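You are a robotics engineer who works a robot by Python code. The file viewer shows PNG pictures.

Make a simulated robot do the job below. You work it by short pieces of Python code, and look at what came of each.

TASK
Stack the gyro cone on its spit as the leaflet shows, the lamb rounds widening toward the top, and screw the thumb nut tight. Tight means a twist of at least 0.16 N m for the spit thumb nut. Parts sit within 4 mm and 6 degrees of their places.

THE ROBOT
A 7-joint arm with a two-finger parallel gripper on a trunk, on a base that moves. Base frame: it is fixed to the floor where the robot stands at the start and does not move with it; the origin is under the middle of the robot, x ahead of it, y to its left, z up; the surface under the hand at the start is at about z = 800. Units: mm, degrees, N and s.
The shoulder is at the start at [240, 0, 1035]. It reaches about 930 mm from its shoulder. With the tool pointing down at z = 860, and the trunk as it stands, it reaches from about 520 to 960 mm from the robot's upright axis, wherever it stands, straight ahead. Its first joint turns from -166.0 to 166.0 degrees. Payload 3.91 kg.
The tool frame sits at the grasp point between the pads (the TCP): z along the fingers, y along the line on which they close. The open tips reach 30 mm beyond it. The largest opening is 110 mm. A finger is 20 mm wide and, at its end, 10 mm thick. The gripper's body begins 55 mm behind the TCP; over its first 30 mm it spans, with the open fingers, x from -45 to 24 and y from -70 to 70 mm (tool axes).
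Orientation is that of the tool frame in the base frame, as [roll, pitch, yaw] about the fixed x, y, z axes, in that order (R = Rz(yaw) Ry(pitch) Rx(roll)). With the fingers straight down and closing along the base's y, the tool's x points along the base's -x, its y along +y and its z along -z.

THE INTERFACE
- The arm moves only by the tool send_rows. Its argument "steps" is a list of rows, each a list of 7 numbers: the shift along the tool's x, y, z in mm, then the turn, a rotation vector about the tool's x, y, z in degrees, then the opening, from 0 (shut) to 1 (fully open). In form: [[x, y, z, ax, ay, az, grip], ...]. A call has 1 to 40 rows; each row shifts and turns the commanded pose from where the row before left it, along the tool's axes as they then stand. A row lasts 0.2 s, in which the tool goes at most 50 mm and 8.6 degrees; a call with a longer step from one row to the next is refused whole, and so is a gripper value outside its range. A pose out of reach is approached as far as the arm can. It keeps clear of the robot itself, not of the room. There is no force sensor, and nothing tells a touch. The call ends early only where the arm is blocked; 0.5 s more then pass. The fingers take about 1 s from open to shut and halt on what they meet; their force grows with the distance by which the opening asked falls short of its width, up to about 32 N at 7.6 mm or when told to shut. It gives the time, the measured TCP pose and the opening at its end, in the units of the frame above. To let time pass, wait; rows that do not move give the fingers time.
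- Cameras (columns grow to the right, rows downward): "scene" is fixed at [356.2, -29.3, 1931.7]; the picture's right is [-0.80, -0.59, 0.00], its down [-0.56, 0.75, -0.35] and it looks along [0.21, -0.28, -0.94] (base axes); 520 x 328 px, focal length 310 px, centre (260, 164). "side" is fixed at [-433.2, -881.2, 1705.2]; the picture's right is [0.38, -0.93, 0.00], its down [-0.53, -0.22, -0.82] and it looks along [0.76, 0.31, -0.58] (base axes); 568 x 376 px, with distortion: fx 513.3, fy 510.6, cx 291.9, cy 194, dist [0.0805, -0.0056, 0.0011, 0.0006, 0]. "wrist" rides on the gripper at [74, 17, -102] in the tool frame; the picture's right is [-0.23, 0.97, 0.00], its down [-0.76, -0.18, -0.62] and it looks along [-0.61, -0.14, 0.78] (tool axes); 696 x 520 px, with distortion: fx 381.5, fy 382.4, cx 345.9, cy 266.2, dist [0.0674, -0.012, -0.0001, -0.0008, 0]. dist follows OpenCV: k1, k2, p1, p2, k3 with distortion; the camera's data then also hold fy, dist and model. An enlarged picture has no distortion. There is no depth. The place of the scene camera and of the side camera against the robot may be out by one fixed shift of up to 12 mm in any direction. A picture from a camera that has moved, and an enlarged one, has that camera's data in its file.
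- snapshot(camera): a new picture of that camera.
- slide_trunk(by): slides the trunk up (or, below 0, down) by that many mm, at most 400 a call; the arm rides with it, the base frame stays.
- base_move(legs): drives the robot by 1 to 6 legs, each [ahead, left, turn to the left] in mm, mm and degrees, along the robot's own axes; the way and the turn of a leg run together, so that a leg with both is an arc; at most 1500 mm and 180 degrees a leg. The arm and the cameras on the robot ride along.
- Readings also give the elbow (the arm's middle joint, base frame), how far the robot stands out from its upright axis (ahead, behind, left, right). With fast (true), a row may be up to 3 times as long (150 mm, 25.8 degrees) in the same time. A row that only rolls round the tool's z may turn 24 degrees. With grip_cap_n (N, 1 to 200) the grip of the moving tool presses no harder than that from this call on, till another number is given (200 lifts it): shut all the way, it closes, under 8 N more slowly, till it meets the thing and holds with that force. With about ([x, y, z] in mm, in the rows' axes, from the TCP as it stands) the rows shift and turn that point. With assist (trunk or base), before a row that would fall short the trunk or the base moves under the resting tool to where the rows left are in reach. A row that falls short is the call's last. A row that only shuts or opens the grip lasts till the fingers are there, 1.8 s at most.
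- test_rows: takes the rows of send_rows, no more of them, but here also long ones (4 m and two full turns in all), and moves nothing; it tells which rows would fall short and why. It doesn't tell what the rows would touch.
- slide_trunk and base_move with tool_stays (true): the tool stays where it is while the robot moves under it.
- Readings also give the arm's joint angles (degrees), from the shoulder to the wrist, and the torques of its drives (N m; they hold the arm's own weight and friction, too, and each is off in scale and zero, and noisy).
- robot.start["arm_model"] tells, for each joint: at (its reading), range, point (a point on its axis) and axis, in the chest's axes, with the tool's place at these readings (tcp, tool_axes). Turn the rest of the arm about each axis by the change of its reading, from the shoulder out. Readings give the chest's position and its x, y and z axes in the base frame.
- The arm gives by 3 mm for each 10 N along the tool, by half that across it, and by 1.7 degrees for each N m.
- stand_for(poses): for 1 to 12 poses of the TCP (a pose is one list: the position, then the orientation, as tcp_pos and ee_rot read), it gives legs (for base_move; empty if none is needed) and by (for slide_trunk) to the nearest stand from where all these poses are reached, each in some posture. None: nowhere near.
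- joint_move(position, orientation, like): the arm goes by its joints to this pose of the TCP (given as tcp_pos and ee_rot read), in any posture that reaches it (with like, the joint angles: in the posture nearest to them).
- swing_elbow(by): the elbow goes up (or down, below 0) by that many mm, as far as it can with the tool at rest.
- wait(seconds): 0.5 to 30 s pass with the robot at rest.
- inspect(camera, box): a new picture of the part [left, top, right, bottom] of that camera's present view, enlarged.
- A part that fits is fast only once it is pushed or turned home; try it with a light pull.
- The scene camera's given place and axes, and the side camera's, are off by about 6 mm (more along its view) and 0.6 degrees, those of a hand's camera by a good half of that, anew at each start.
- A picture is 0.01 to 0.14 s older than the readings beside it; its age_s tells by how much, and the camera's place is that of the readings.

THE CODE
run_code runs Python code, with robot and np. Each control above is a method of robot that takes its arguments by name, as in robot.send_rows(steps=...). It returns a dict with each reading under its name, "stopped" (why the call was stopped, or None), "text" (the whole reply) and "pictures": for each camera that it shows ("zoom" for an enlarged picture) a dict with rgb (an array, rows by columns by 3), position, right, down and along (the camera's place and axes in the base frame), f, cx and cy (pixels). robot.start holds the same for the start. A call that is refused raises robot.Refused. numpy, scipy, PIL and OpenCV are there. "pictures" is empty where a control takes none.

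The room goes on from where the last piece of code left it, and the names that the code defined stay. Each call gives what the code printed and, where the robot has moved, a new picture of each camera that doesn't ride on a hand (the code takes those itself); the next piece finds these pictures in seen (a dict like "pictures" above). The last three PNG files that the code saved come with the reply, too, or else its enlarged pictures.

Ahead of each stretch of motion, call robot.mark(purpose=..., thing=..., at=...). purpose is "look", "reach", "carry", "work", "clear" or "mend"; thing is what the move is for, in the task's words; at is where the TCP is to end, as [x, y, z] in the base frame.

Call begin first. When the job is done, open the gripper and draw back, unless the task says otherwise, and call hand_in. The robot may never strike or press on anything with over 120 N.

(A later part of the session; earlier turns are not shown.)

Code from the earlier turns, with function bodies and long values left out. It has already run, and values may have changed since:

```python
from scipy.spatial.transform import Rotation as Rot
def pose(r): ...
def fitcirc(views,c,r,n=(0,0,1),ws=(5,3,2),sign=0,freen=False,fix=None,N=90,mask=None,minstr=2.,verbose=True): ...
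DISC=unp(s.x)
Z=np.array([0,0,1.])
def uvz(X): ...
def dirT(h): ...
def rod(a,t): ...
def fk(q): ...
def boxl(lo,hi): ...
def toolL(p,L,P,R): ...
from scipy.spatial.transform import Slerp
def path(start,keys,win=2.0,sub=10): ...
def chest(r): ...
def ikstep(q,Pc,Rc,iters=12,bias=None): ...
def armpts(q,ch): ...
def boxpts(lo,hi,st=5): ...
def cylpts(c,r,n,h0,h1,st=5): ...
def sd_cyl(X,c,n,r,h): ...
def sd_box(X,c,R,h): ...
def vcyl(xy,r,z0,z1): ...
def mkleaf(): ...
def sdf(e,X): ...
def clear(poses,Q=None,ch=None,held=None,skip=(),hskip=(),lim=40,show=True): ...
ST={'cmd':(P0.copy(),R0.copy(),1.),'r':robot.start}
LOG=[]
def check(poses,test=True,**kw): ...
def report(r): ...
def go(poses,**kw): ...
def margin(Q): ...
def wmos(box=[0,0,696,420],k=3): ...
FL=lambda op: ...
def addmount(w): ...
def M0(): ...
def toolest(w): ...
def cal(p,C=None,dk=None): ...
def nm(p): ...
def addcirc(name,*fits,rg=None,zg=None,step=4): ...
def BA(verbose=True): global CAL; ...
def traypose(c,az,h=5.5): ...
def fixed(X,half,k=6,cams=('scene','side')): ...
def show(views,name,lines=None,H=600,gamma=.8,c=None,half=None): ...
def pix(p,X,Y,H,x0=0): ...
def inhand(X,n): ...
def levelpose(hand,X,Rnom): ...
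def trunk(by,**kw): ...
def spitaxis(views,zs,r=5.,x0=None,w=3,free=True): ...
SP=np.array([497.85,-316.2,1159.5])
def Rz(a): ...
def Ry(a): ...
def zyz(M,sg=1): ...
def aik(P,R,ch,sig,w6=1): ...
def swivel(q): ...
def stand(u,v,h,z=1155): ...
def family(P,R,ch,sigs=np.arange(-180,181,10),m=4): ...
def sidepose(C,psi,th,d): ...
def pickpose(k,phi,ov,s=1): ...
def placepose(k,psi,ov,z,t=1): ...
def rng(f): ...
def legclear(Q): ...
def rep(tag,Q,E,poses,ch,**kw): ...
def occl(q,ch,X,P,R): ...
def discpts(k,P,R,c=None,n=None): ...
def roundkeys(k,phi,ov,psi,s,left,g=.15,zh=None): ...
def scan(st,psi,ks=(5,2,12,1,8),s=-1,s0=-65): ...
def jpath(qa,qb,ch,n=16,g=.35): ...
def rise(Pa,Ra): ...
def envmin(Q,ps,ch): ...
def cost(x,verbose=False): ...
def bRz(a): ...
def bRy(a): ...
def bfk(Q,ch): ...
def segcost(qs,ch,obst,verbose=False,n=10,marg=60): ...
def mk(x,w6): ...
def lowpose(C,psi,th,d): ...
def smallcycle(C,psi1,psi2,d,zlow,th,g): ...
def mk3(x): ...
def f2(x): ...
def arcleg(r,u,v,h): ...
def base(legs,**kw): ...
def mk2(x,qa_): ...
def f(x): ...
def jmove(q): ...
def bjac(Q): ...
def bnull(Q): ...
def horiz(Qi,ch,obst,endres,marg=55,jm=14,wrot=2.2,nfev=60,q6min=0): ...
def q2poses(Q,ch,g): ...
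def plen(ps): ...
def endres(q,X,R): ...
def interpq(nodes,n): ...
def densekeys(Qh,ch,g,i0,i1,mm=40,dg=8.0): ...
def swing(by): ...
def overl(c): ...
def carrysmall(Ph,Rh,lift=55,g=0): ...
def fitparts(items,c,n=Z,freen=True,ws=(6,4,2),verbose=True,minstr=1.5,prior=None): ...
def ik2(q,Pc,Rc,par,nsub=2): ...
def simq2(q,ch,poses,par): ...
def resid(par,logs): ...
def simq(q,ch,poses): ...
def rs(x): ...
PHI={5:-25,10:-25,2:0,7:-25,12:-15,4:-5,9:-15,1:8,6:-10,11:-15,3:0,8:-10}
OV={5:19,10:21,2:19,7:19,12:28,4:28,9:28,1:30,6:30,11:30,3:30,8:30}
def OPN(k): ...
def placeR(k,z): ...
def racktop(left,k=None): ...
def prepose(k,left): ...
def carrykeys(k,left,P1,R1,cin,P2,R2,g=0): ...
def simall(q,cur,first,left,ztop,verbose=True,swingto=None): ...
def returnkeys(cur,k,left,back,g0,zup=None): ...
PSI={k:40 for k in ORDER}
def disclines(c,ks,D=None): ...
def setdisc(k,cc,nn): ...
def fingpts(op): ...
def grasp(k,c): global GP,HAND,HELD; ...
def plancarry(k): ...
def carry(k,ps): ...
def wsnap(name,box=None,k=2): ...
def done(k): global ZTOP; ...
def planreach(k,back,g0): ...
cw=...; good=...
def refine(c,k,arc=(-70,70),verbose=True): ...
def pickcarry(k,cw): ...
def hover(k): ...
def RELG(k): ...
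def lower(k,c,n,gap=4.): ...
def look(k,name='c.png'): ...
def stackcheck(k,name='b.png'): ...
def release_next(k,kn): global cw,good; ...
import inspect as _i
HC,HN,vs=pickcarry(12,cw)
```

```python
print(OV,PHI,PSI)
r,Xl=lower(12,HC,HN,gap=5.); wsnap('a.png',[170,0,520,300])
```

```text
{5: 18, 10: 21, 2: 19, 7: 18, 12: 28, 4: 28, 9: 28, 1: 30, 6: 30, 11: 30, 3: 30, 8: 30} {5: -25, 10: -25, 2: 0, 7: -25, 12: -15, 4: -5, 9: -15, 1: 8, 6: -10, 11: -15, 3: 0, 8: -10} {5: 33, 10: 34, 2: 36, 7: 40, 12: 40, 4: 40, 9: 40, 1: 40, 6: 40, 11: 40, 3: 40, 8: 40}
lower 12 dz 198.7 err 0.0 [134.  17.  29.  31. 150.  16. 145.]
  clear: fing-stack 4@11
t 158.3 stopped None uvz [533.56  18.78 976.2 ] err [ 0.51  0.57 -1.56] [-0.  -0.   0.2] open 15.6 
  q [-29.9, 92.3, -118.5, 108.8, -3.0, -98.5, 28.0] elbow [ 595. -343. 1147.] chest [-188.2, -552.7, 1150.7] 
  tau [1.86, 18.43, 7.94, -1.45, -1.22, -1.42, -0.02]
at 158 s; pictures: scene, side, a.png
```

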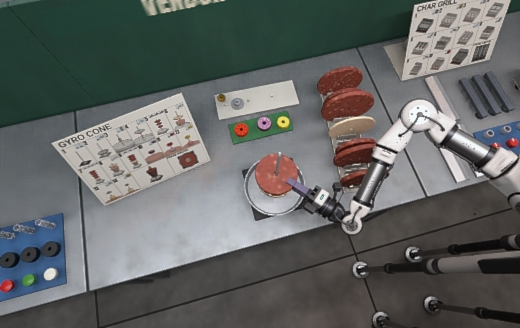

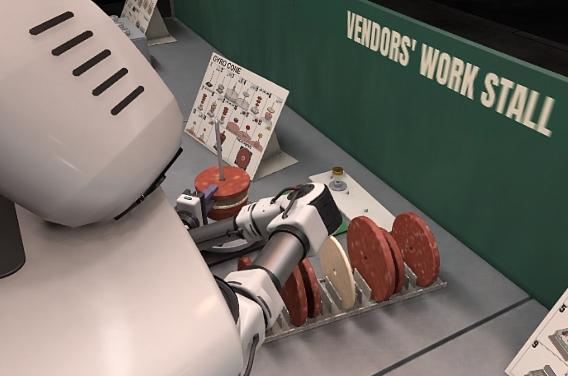

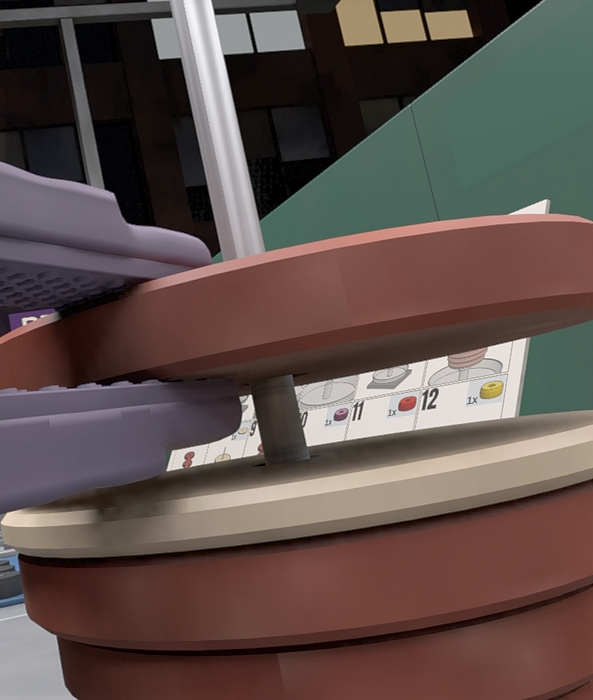

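```python
release_next(12,4); print(good)
```

```text
reach rows 21 max 27.1 7.6 err 0.1 [134.  28.  28.  20.  70.   9. 144.] sw -100
rise while still under the round 0.0
  clear: fing-stack 11@0, fing-d3 16@16
every row is in reach
t 159.1 stopped None uvz [534.9   19.34 975.7 ] err [ 1.85  1.13 -2.06] [ 0.08  0.06 -0.1 ] open 23.1 
  q [-30.0, 92.2, -118.5, 108.6, -2.9, -98.8, 28.0] elbow [ 597. -344. 1144.] chest [-188.1, -552.8, 1150.6] 
  tau [-0.41, 18.01, 9.12, -1.07, -1.41, -0.9, -0.07]
t 164.2 stopped None uvz [ 635.43 -268.8  1032.1 ] err [-1.28  3.69  0.1 ] [-0.2  -0.02  0.11] open 23.8 
  q [19.7, 89.6, -76.7, 117.5, 94.5, -97.3, 15.3] elbow [ 646. -640. 1159.] chest [-186.7, -553.8, 1152.4] 
  tau [-0.45, 14.58, 8.39, -1.32, -0.11, 0.03, -0.02]
c [ 496.28 -315.51  956.76] -spit uv [  -1.66   -0.44 -202.74] tilt uv deg [-0.38  0.23] pts [63, 33, 24, 112, 19, 55] med 0.26
top 964.8 expected 965.0
4 score [np.float64(1.95), np.float64(1.93), np.float64(1.5)] shift along/across/z [-0.7  -0.33 -0.65] dn deg [-0.34 -0.07] top shift -0.60
3 score [np.float64(1.48), np.float64(1.45), np.float64(1.08)] shift along/across/z [ 0.42  0.14 -0.22] dn deg [0.03 0.35] top shift -0.17
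True
at 164 s; pictures: scene, side, b.png, c.png
```

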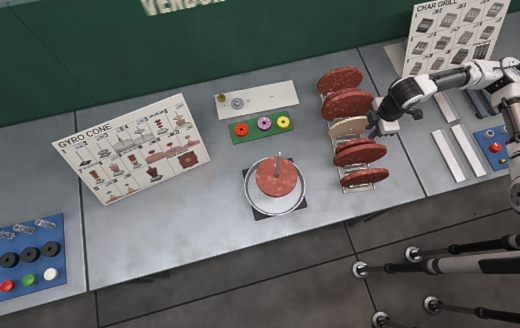

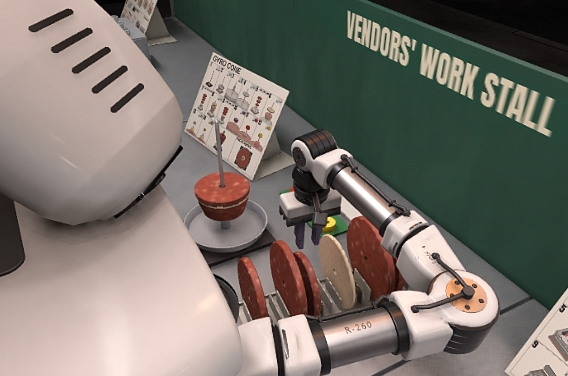

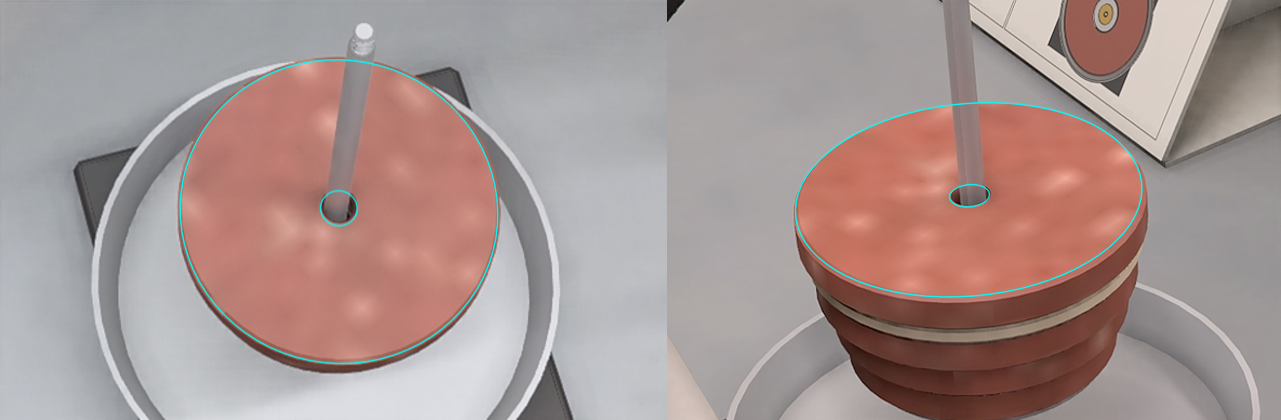

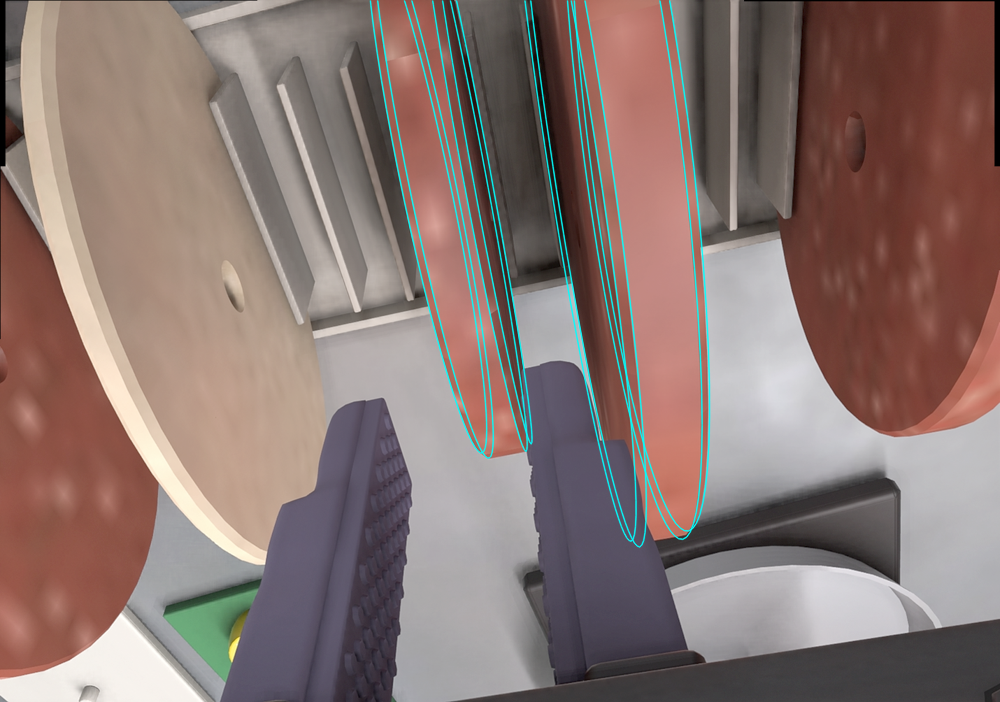

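```python
HC,HN,vs=pickcarry(4,cw)
print(uvz(HC-SP),HN, ST['r']['opening'])
```

```text
{('fing', 'd3'): 4.5, ('fing', 'd4'): 4.1}
t 166.7 stopped None uvz [ 636.99 -266.27  951.1 ] err [-0.37  1.64 -0.99] [-0.2   0.01  0.05] open 15.7 
  q [20.4, 84.1, -85.5, 118.6, 85.7, -92.1, 15.3] elbow [ 648. -644. 1117.] chest [-187.7, -553.3, 1150.2] 
  tau [-0.03, 14.8, 8.78, 0.03, -0.06, -0.08, -0.05]
carry rows 23 max 40.8 7.4 err 0.1 [141.  13.  49.  26.  58.  13. 155.] sw -70
  clear: fing-d3 9@0, held-spit 16@22, body-d3 20@0, held-d3 22@0
every row is in reach
t 171.7 stopped None uvz [ 529.71   16.22 1173.5 ] err [ 0.05  0.43 -3.  ] [-0.41  0.18 -0.  ] open 15.7 
  q [-23.6, 109.4, -98.7, 115.7, 16.2, -95.5, 15.7] elbow [ 598. -381. 1264.] chest [-187.5, -553.7, 1150.9] 
  tau [-0.66, 17.14, 9.7, -3.18, -1.91, -0.78, -0.03]
c [ 499.91 -314.55 1174.38] -spit uv [ 0.58  2.58 14.88] tilt uv deg [-0.15  0.91] pts [61, 10, 61, 121, 24] med 0.25
hole only [ 0.66  2.68 14.89]
[ 0.58  2.58 14.88] [0.01 0.01 1.  ] 15.7
at 172 s; pictures: scene, side, a.png, b.png
```

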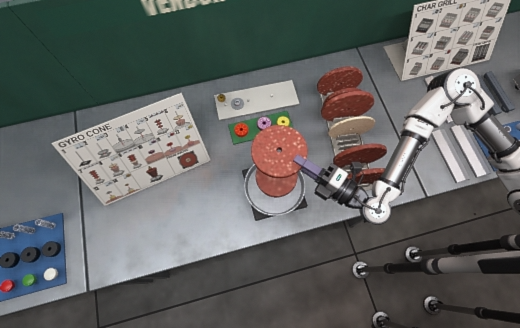

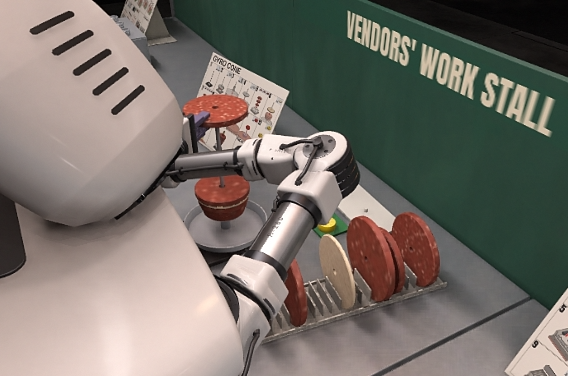

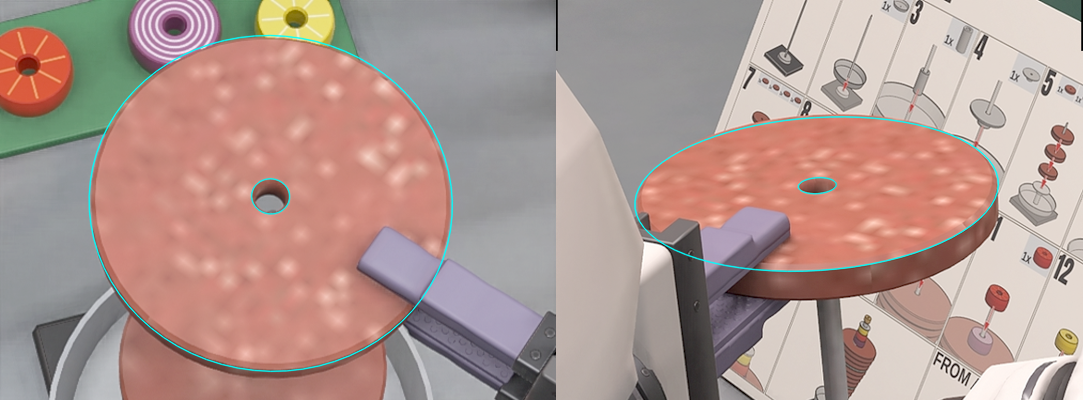

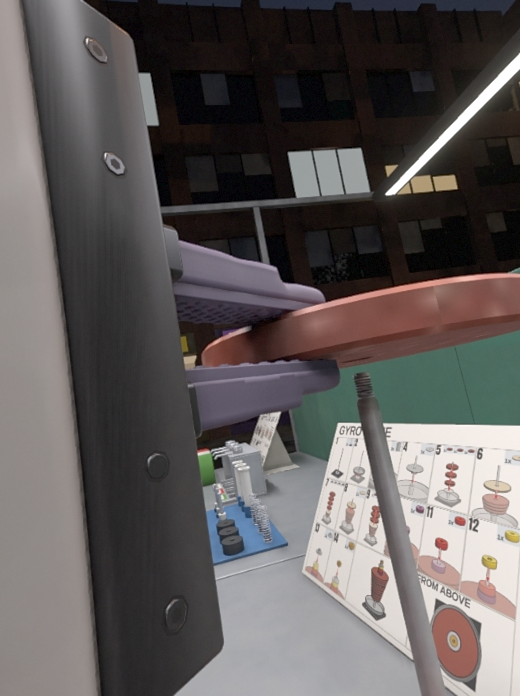

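```python
r,Xl=lower(4,HC,HN,gap=5.); wsnap('a.png',[170,0,520,300])
```

```text
lower 12 dz 182.8 err 0.0 [134.  15.  29.  30. 148.  15. 144.]
  clear: fing-stack 7@11
t 174.5 stopped None uvz [529.55  14.17 990.8 ] err [ 0.47  0.96 -2.92] [0.01 0.14 0.  ] open 15.7 
  q [-29.7, 93.6, -117.7, 110.8, -1.7, -99.8, 27.5] elbow [ 598. -346. 1158.] chest [-188.0, -553.8, 1151.7] 
  tau [-0.17, 19.11, 9.23, -0.96, -1.66, -0.89, -0.11]
at 174 s; pictures: scene, side, a.png
```

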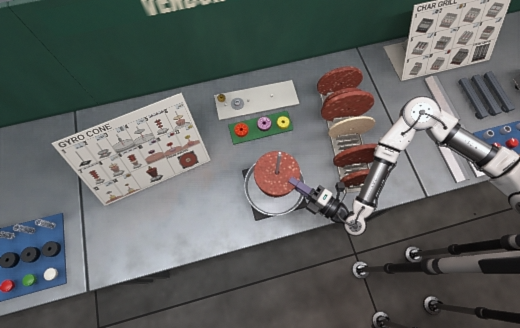

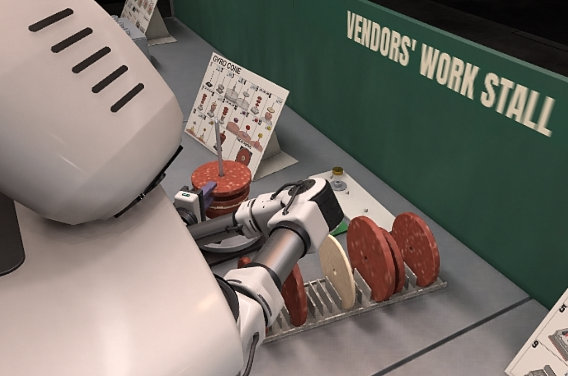

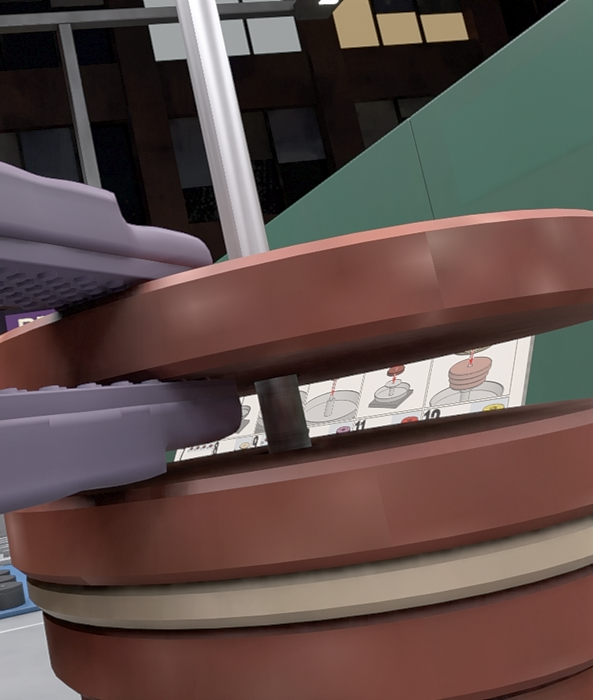

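```python
release_next(4,9); print(good)
```

```text
reach rows 22 max 42.5 7.3 err 0.1 [134.  28.  30.  18.  74.   8. 145.] sw -105
rise while still under the round -0.0
  clear: fing-stack 12@0, fing-d8 15@17
every row is in reach
t 175.2 stopped None uvz [530.16  13.89 993.1 ] err [ 1.08  0.68 -0.62] [-0.05  0.22  0.  ] open 22.8 
  q [-29.6, 93.7, -117.5, 110.8, -1.5, -99.7, 27.4] elbow [ 598. -346. 1158.] chest [-188.1, -553.7, 1151.8] 
  tau [-0.71, 17.57, 8.58, -0.85, -1.44, -0.88, -0.04]
t 179.9 stopped None uvz [ 829.37 -325.49 1034.7 ] err [-0.58  0.76 -0.23] [-0.18  0.16  0.02] open 23.7 
  q [23.6, 80.7, -69.0, 90.7, 85.2, -96.8, -18.1] elbow [ 639. -665. 1109.] chest [-188.9, -553.2, 1155.1] 
  tau [0.2, 18.59, 8.66, 1.22, 0.02, 0.22, -0.06]
c [ 496.7  -316.71  973.36] -spit uv [  -0.58   -1.11 -186.14] tilt uv deg [-0.01  0.31] pts [8, 128, 40, 127, 27, 58] med 0.31
top 981.4 expected 981.0
9 score [np.float64(1.98), np.float64(1.98), np.float64(1.97)] shift along/across/z [ 0.82  0.46 -0.14] dn deg [-0.41 -0.14] top shift 1.01
8 score [np.float64(1.34), np.float64(1.34), np.float64(1.02)] shift along/across/z [ 0.61 -0.22  0.01] dn deg [0.25 0.04] top shift 0.54
True
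at 180 s; pictures: scene, side, b.png, c.png
```

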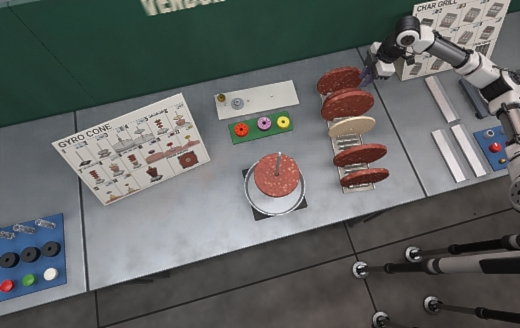

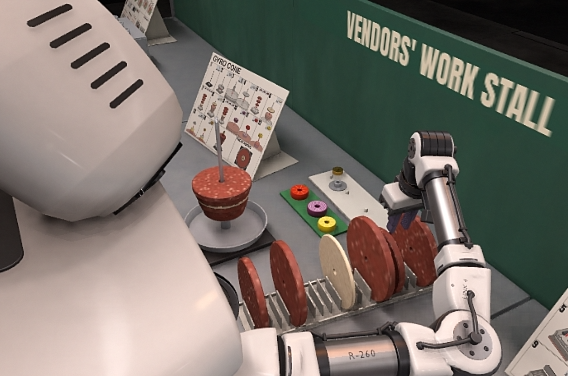

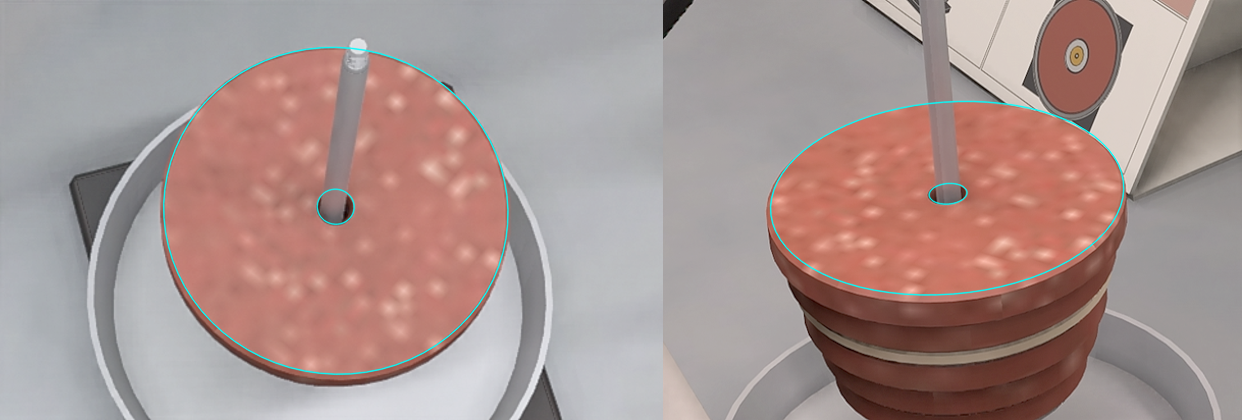

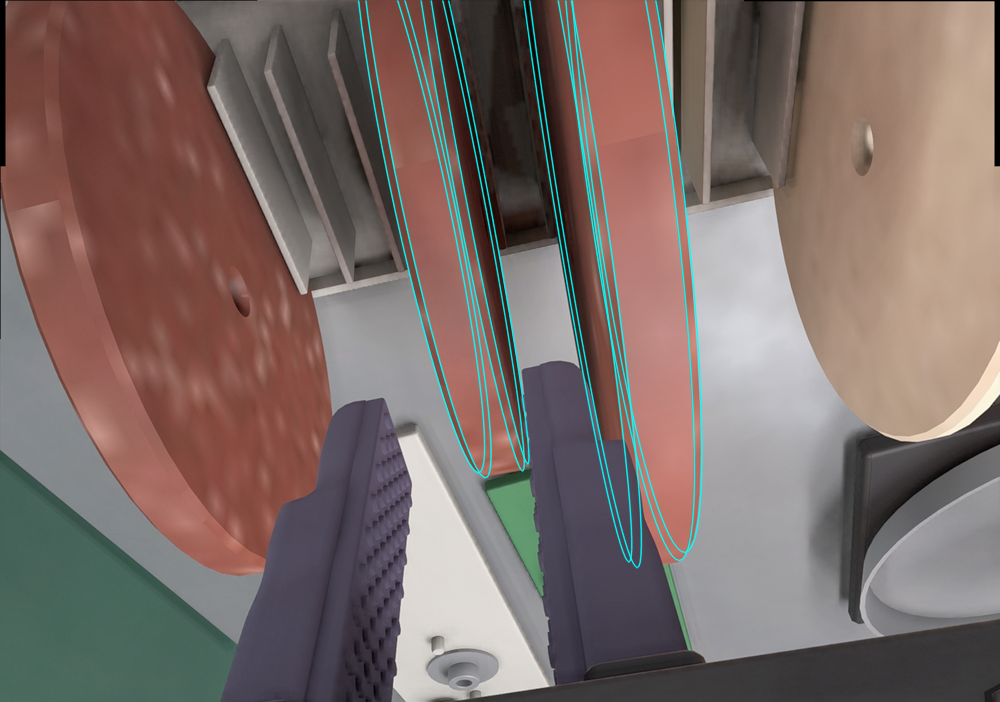

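```python
HC,HN,vs=pickcarry(9,cw)
print(uvz(HC-SP),HN, ST['r']['opening'])
```

```text
{('fing', 'd8'): 4.9, ('fing', 'd9'): 4.1}
t 182.6 stopped None uvz [ 833.34 -305.94  958.7 ] err [-1.18  0.69 -1.26] [-0.2   0.02 -0.06] open 15.7 
  q [22.3, 75.0, -74.2, 89.4, 79.1, -91.1, -18.7] elbow [ 635. -654. 1075.] chest [-189.0, -553.0, 1156.5] 
  tau [0.09, 18.91, 8.66, 1.84, 0.16, 0.06, 0.02]
carry rows 23 max 40.5 7.3 err 0.1 [141.  14.  48.  27.  71.  13. 153.] sw -69
  clear: fing-d8 10@0, held-spit 16@22, body-d8 22@0
every row is in reach
t 187.7 stopped None uvz [ 522.04   13.17 1175.7 ] err [-3.79  0.59 -0.8 ] [-0.13  0.15  0.1 ] open 15.7 
  q [-23.7, 108.4, -98.2, 117.0, 15.3, -96.9, 15.4] elbow [ 600. -380. 1262.] chest [-187.4, -554.7, 1155.1] 
  tau [0.38, 17.65, 10.13, -3.12, -1.94, -0.61, -0.05]
c [ 496.59 -314.88 1175.46] -spit uv [-1.81  0.24 15.96] tilt uv deg [-0.04  0.7 ] pts [61, 24, 61, 124, 26] med 0.24
hole only [-1.71  0.32 15.95]
[-1.81  0.24 15.96] [0.01 0.01 1.  ] 15.7
at 188 s; pictures: scene, side, a.png, b.png
```

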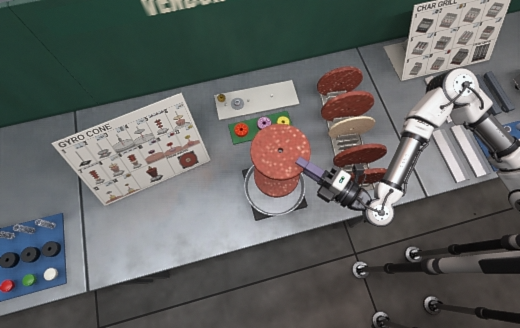

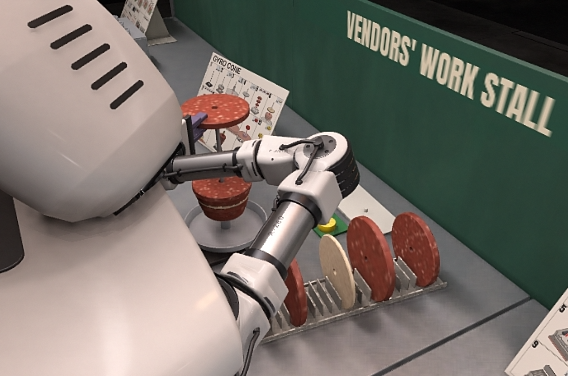

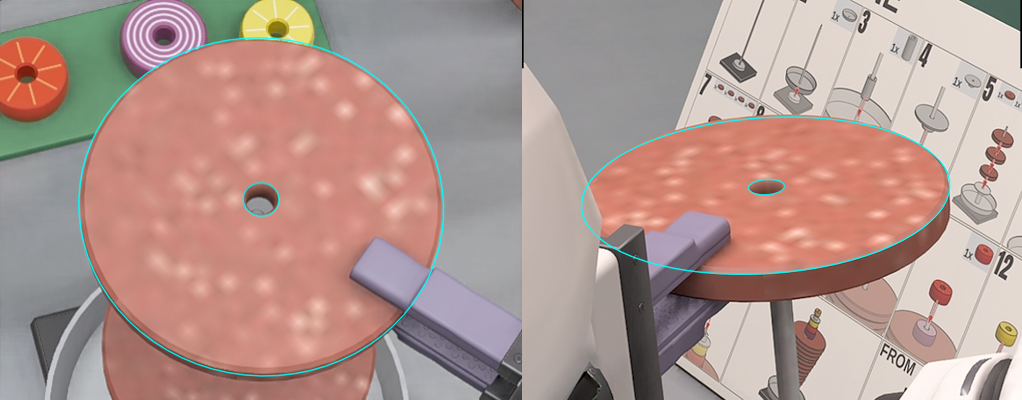

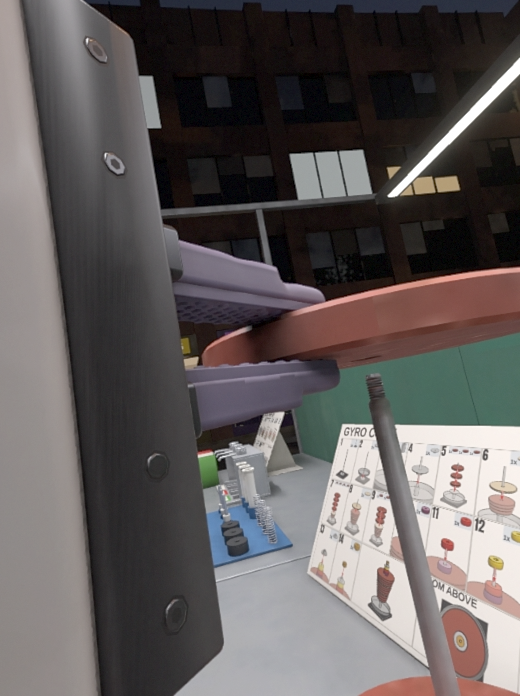

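```python
s=robot.snapshot(camera='wrist');print(s.keys());print(s['text'][:600])
print(uvz(ST['cmd'][0]))
```

```text
dict_keys(['stopped', 'text', 'taken', 'pictures'])
taken
[ 525.84   12.57 1176.5 ]
at 188 s; pictures: none, as the robot has not moved
```

```python
p=s['pictures']['wrist'];P,R=pose(ST['r'])
print(uvz(np.array(p['position'])-R@np.array([74,17,-102.])), uvz(P))
for prev,ps,r in LOG[-22:]:
    if r['tcp_pos'][2]>1160: print(uvz(np.array(r['tcp_pos'])-ps[-1][0]), uvz(ps[-1][0]-ps[-2][0]), uvz(ps[-2][0]-ps[-3][0]))
vs=fixed(HC,40);h,rh,_,_=fitcirc(vs,HC+Z*8,7.8,ws=(9,5,3,2),fix={'r':7.8},minstr=2,verbose=False);print(uvz(h-Z*8-SP))
```

```text
[ 521.97   13.55 1176.24] [ 522.04   13.17 1175.7 ]
[-0.1   1.81 -0.9 ] [ 0.   -0.   -1.96] [ 0.32  2.87 -6.53]
[-0.29  2.29  0.2 ] [-0.   -0.   -1.99] [-1.79  3.27 -6.73]
[-1.69  0.68 -1.3 ] [ 0.    0.   -1.93] [-2.44  2.17 -6.42]
[ 0.05  0.43 -3.  ] [ 0.   -0.   -1.94] [-0.51  3.17 -6.58]
[-3.79  0.59 -0.8 ] [-0.    0.   -1.93] [-2.13  2.72 -6.59]
[-1.68  0.32 15.85]
at 188 s; pictures: 593_zoom.png, 594_zoom.png
```

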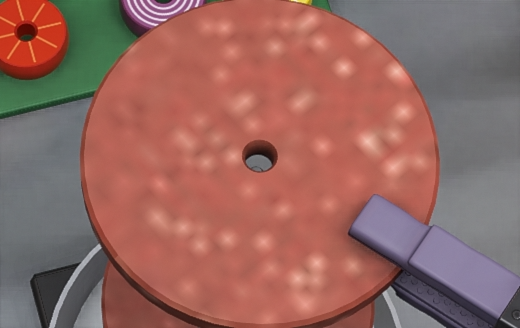

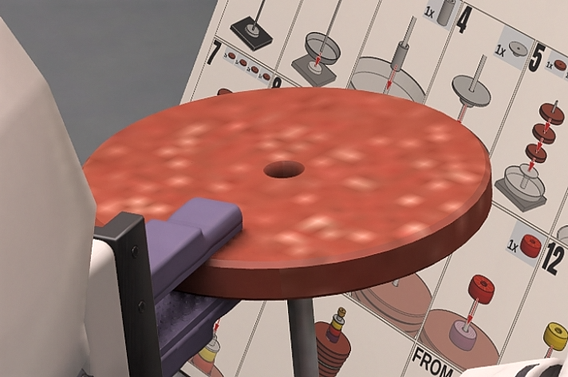

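```python
r,Xl=lower(9,HC+dirT(0)*0.9,HN,gap=5.); wsnap('a.png',[170,0,520,300])
```

```text
lower 11 dz 167.9 err 0.0 [135.  16.  31.  30. 149.  15. 145.]
  clear: fing-stack 5@10
t 190.4 stopped None uvz [ 523.59   12.99 1004.3 ] err [-3.16  0.66 -4.28] [-0.21  0.09 -0.  ] open 15.7 
  q [-29.7, 94.4, -116.6, 111.8, -0.7, -100.3, 26.8] elbow [ 597. -344. 1168.] chest [-188.5, -553.8, 1157.1] 
  tau [0.13, 19.3, 9.43, -0.69, -1.8, -1.09, -0.13]
at 190 s; pictures: scene, side, a.png
```

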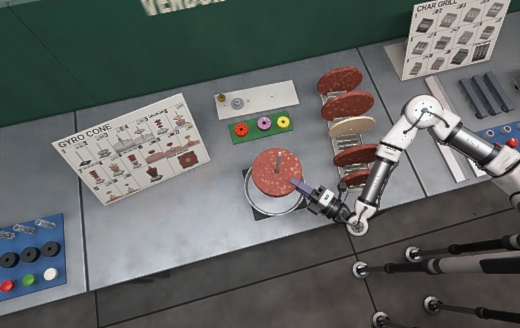

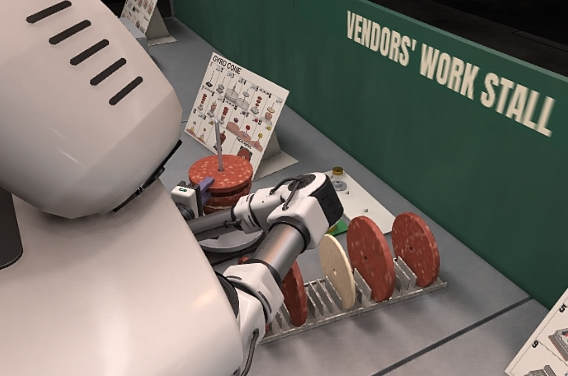

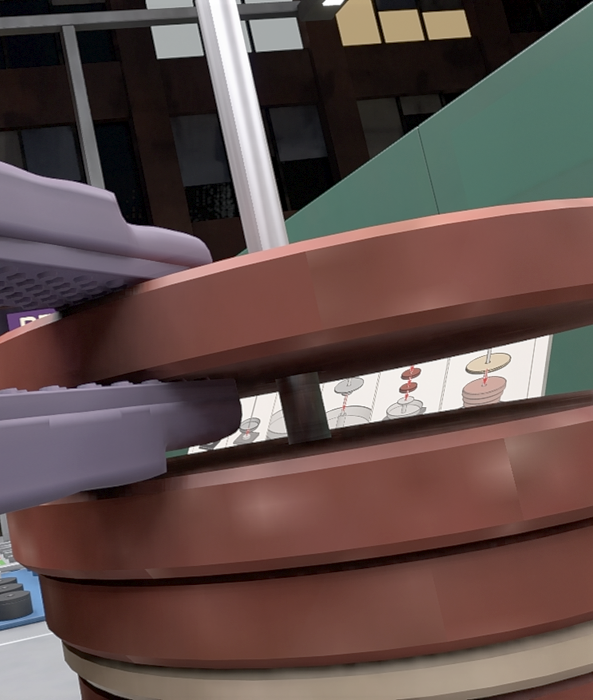

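```python
release_next(9,1); print(good)
```

```text
reach rows 22 max 18.2 7.5 err 0.1 [134.  20.  31.  23.  61.   7. 137.] sw -89
rise while still under the round 0.0
  clear: fing-stack 10@0, fing-d1 13@17
every row is in reach
t 191.1 stopped None uvz [ 522.57   12.82 1006.2 ] err [-4.18  0.49 -2.38] [-0.27  0.17 -0.  ] open 22.9 
  q [-29.6, 94.5, -116.5, 111.8, -0.5, -100.2, 26.6] elbow [ 597. -344. 1168.] chest [-188.5, -553.8, 1157.1] 
  tau [-0.42, 17.91, 8.22, -0.68, -1.49, -0.89, -0.04]
t 196.0 stopped None uvz [ 520.08 -223.2  1010.7 ] err [-1.47  2.06 -0.55] [0.21 0.04 0.05] open 23.9 
  q [2.6, 97.3, -85.2, 119.4, 103.3, -96.9, 34.6] elbow [ 658. -534. 1206.] chest [-187.0, -552.8, 1155.8] 
  tau [-0.48, 14.02, 8.27, -1.37, 0.05, -0.19, 0.05]
c [ 496.7  -316.2   988.52] -spit uv [  -0.9    -0.71 -170.98] tilt uv deg [ 1.02 -0.15] pts [69, 85, 40, 74, 11, 40] med 0.38
top 996.5 expected 997.0
1 score [np.float64(1.86), np.float64(1.38), np.float64(1.2)] shift along/across/z [ 0.13 -0.23 -0.14] dn deg [-0.29  0.27] top shift -0.27
True
at 196 s; pictures: scene, side, b.png, c.png
```

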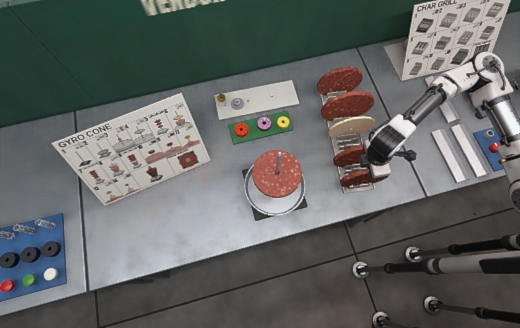

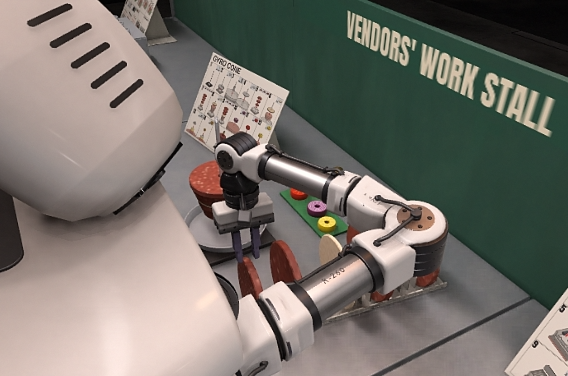

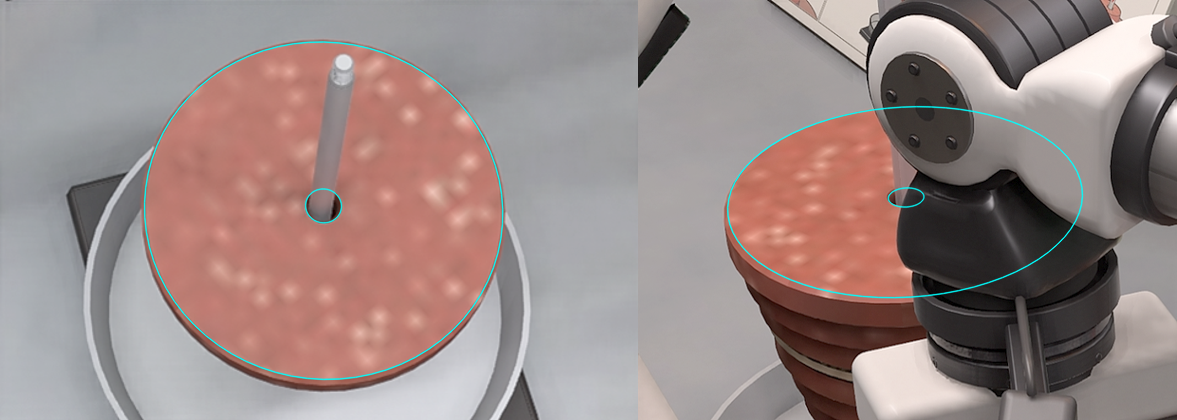

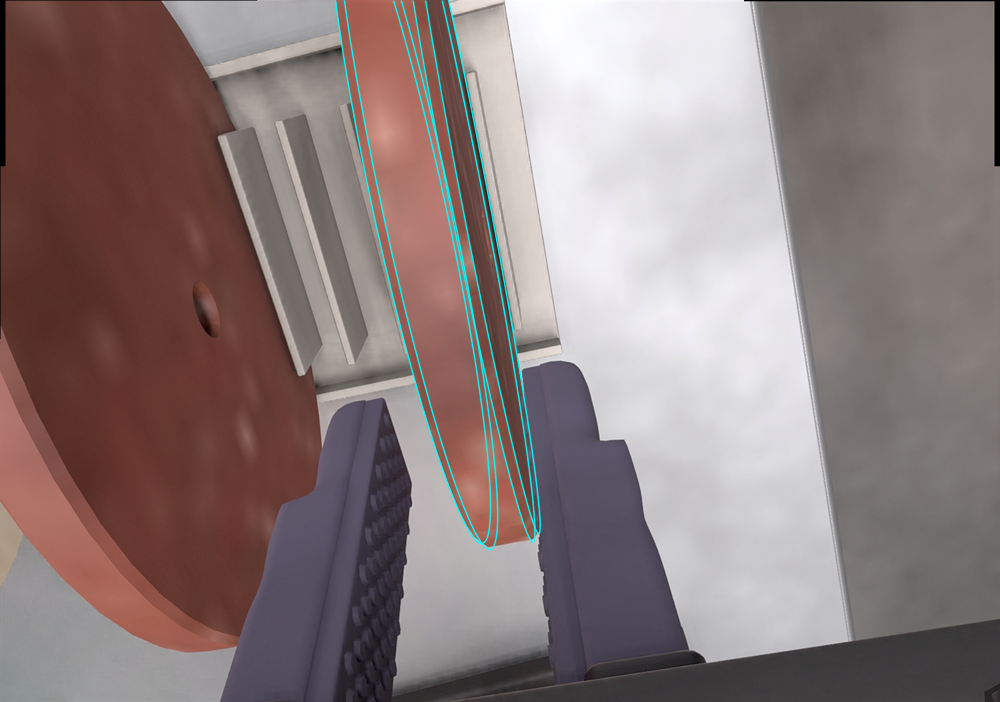

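```python
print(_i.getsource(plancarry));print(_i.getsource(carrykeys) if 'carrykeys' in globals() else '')
r=grasp(1,cw);ps,ok=plancarry(1);print(ok)
```

```text
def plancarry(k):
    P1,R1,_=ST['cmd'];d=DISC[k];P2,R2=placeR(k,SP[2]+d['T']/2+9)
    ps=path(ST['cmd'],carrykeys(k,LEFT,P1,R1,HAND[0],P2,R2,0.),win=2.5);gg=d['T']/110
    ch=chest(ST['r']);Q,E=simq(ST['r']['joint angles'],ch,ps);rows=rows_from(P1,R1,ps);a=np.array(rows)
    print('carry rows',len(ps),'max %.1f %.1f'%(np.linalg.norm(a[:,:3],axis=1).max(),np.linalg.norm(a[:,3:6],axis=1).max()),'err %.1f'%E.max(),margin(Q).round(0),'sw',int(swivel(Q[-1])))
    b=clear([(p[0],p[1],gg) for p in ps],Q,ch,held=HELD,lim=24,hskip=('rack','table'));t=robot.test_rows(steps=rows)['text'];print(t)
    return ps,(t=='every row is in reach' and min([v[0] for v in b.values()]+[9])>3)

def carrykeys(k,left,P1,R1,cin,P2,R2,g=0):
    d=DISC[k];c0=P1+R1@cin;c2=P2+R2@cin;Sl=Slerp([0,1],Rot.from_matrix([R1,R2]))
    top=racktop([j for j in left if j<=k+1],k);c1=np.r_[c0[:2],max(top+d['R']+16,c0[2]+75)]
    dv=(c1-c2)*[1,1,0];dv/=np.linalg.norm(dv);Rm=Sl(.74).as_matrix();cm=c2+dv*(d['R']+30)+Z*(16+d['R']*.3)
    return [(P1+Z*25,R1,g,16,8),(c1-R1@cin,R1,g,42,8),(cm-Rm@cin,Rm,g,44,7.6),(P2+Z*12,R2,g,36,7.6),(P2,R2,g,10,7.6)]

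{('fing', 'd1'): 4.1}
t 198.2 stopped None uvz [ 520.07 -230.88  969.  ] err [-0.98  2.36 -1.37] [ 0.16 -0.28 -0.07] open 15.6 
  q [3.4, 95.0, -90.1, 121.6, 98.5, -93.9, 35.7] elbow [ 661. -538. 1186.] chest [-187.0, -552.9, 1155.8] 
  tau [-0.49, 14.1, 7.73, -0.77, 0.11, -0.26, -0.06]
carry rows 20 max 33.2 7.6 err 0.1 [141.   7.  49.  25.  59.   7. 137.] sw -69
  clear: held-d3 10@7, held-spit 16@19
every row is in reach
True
at 198 s; pictures: scene, side
```

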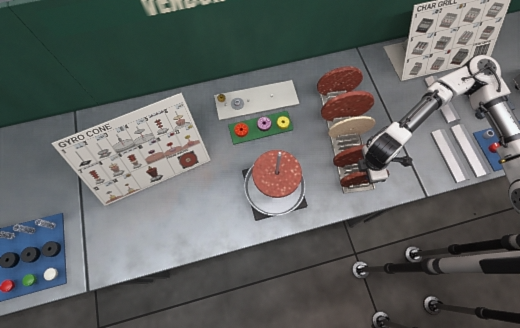

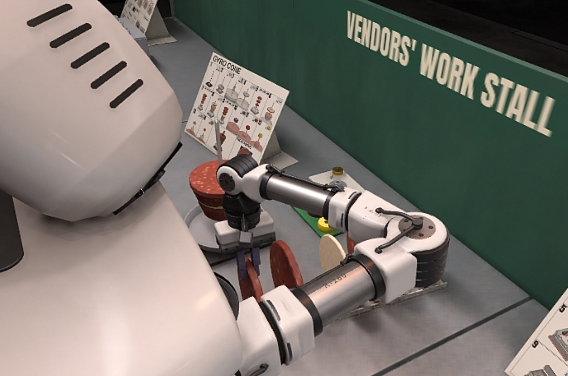

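```python
def carrykeys(k,left,P1,R1,cin,P2,R2,g=0):
    d=DISC[k];c0=P1+R1@cin;c2=P2+R2@cin;Sl=Slerp([0,1],Rot.from_matrix([R1,R2]))
    top=racktop([j for j in left if j<=k+1],k);c1=np.r_[c0[:2],max(top+d['R']+16,c0[2]+LIFT)]
    dv=(c1-c2)*[1,1,0];dv/=np.linalg.norm(dv);Rm=Sl(.74).as_matrix();cm=c2+dv*(d['R']+30)+Z*(16+d['R']*.3)
    return [(P1+Z*25,R1,g,16,8),(c1-R1@cin,R1,g,42,8),(cm-Rm@cin,Rm,g,44,7.6),(P2+Z*12,R2,g,36,7.6),(P2,R2,g,10,7.6)]
for LIFT in (75,95,115,135):
    print(LIFT);ps,ok=plancarry(1)
```

```text
75
carry rows 20 max 33.2 7.6 err 0.1 [141.   7.  49.  25.  59.   7. 137.] sw -69
  clear: held-d3 10@7, held-spit 16@19
every row is in reach
95
carry rows 21 max 32.6 7.4 err 0.1 [141.   7.  49.  25.  57.   6. 137.] sw -69
  clear: held-spit 16@20, held-d3 16@7
every row is in reach
115
carry rows 21 max 35.5 7.6 err 0.1 [141.   7.  49.  25.  54.   6. 137.] sw -69
  clear: held-spit 16@20, held-d3 20@7
every row is in reach
135
carry rows 22 max 38.2 7.4 err 0.0 [141.   7.  49.  25.  51.   6. 137.] sw -69
  clear: held-spit 16@21
every row is in reach
at 198 s; pictures: scene, side
```

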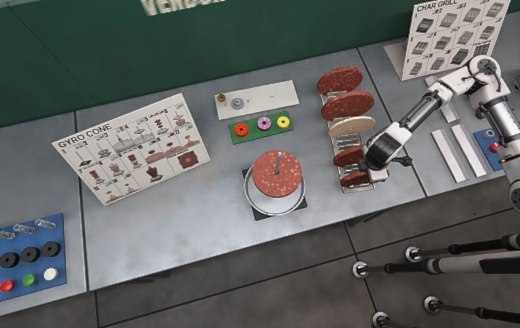

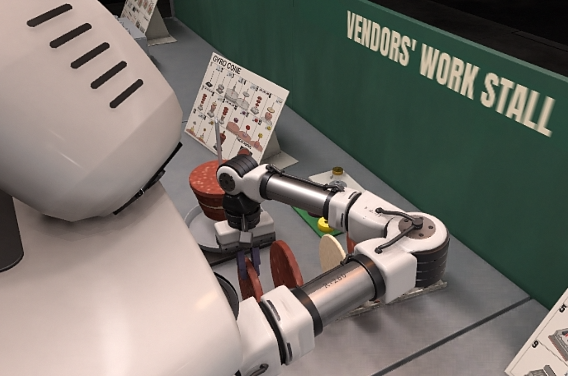

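```python
LIFT=115;ps,ok=plancarry(1);assert ok
r=carry(1,ps);assert not r['stopped'];LIFT=95
HC,HN,vs=hover(1);print(uvz(HC-SP),HN, ST['r']['opening'])
```

```text
carry rows 21 max 35.5 7.6 err 0.1 [141.   7.  49.  25.  54.   6. 137.] sw -69
  clear: held-spit 16@20, held-d3 20@7
every row is in reach
t 202.7 stopped None uvz [ 521.93   14.1  1177.3 ] err [-1.6   3.46  0.8 ] [-0.27  0.17  0.2 ] open 15.6 
  q [-23.9, 108.7, -98.4, 116.8, 15.6, -96.8, 15.6] elbow [ 599. -380. 1268.] chest [-186.9, -552.2, 1155.4] 
  tau [-0.1, 17.21, 10.15, -3.53, -2.08, -0.75, -0.05]
c [ 499.26 -314.1  1177.03] -spit uv [-0.21  2.52 17.53] tilt uv deg [0.17 0.67] pts [57, 33, 59, 119, 31] med 0.24
hole only [-0.03  2.63 17.52]
[-0.21  2.52 17.53] [0.01 0.01 1.  ] 15.6
at 203 s; pictures: scene, side, a.png, b.png
```

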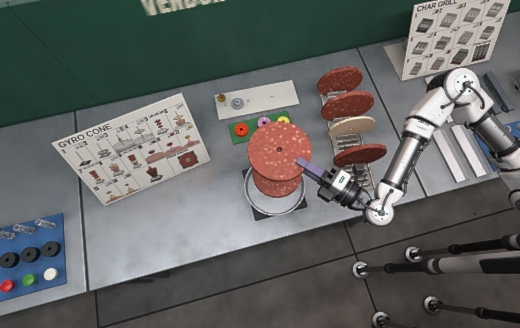

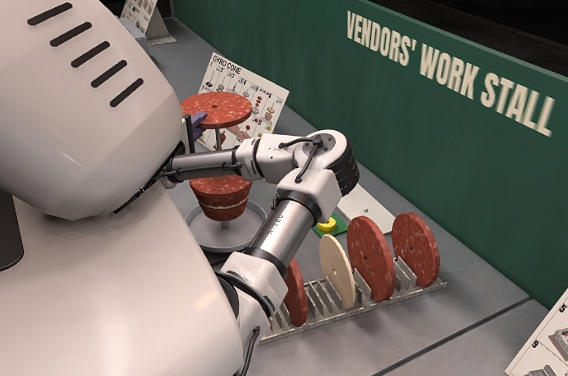

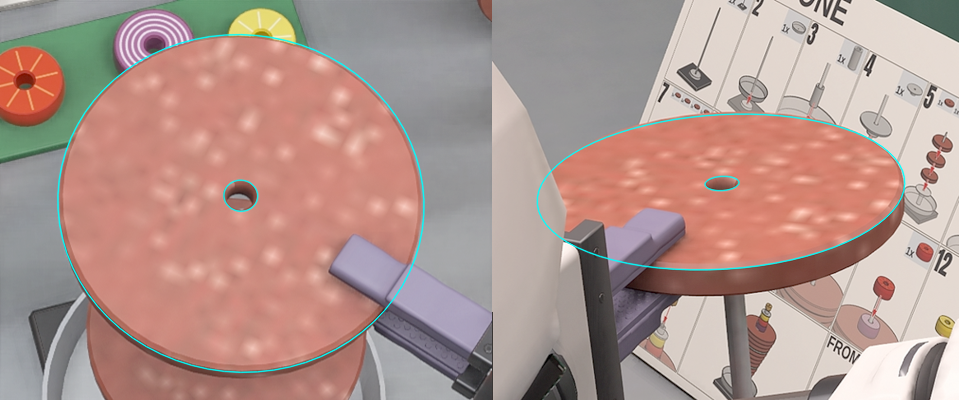

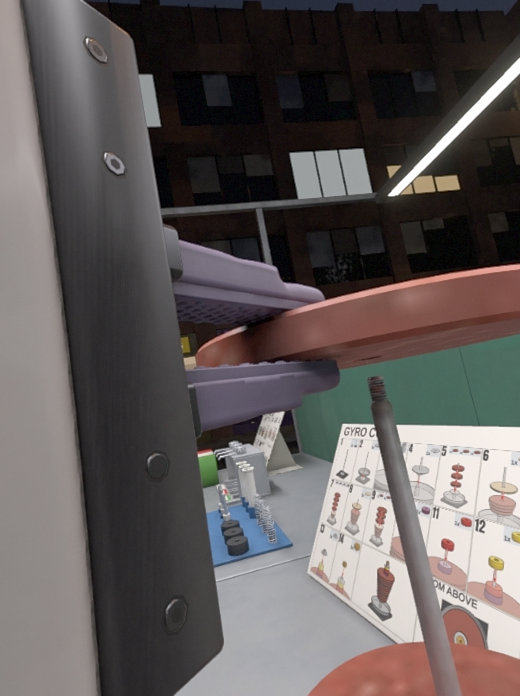

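```python
r,Xl=lower(1,HC,HN,gap=5.5); wsnap('a.png',[170,0,520,300])
```

```text
lower 11 dz 153.2 err 0.0 [135.  15.  32.  29. 149.  14. 146.]
  clear: fing-stack 4@10
t 205.4 stopped None uvz [ 523.16    9.84 1021.2 ] err [-0.59  1.72 -2.1 ] [ 0.  -0.   0.5] open 15.6 
  q [-29.0, 96.4, -116.1, 113.7, 0.5, -100.4, 26.8] elbow [ 598. -349. 1185.] chest [-187.5, -553.0, 1159.1] 
  tau [0.53, 18.08, 8.15, -1.18, -1.4, -1.69, 0.0]
at 205 s; pictures: scene, side, a.png
```

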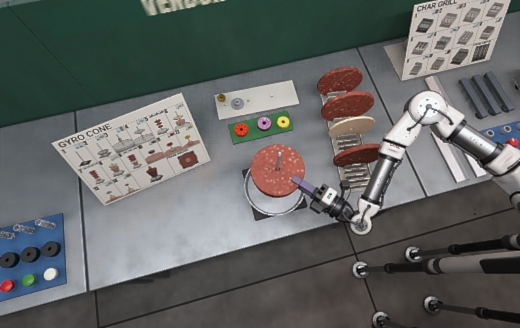

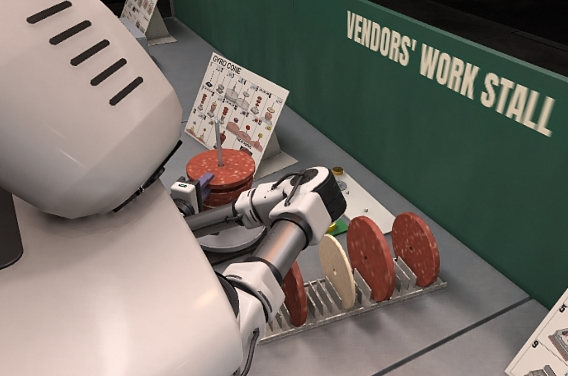

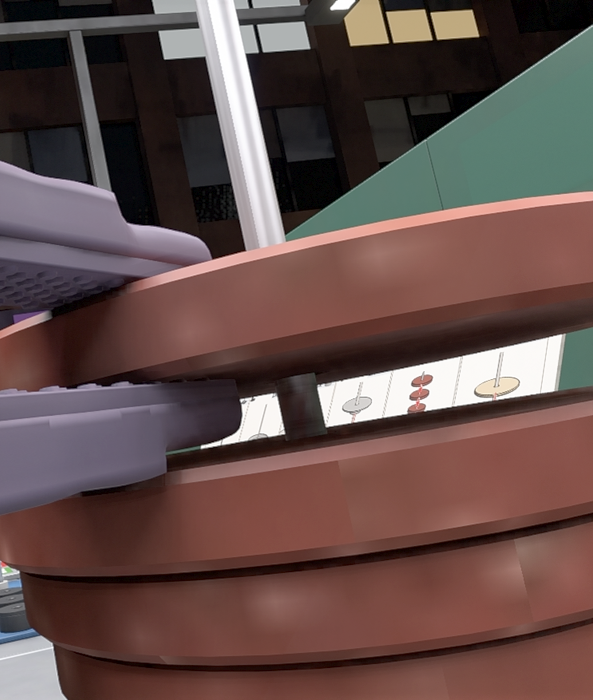

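```python
release_next(1,6); print(good)
```

```text
reach rows 22 max 32.8 7.5 err 0.0 [134.  25.  31.  17.  75.   7. 141.] sw -103
rise while still under the round -0.0
  clear: fing-stack 10@0, fing-d6 13@17
every row is in reach
t 206.1 stopped None uvz [ 522.68    8.68 1020.1 ] err [-1.08  0.56 -3.2 ] [ 0. -0.  0.] open 23.0 
  q [-29.0, 96.4, -115.9, 113.7, 0.8, -100.7, 26.6] elbow [ 598. -349. 1185.] chest [-187.4, -553.4, 1158.6] 
  tau [-0.39, 17.41, 8.86, -1.63, -1.44, -0.9, -0.06]
t 210.8 stopped None uvz [ 705.96 -290.8  1016.2 ] err [-2.33  0.25  0.73] [ 0.25 -0.41 -0.22] open 16.8 
  q [24.0, 80.5, -74.0, 112.2, 84.6, -98.1, 3.1] elbow [ 638. -663. 1106.] chest [-188.3, -553.6, 1156.8] 
  tau [-0.41, 15.69, 8.45, 0.71, -0.08, 0.09, -0.05]
c [ 496.5  -316.6  1005.51] -spit uv [  -0.8    -1.16 -153.99] tilt uv deg [0.04 0.29] pts [7, 122, 40, 135, 27, 62] med 0.34
top 1013.5 expected 1013.0
6 score [np.float64(1.66), np.float64(1.2), np.float64(1.11)] shift along/across/z [-0.01  0.07 -0.06] dn deg [-0.15  0.04] top shift -0.07
True
at 211 s; pictures: scene, side, b.png, c.png
```

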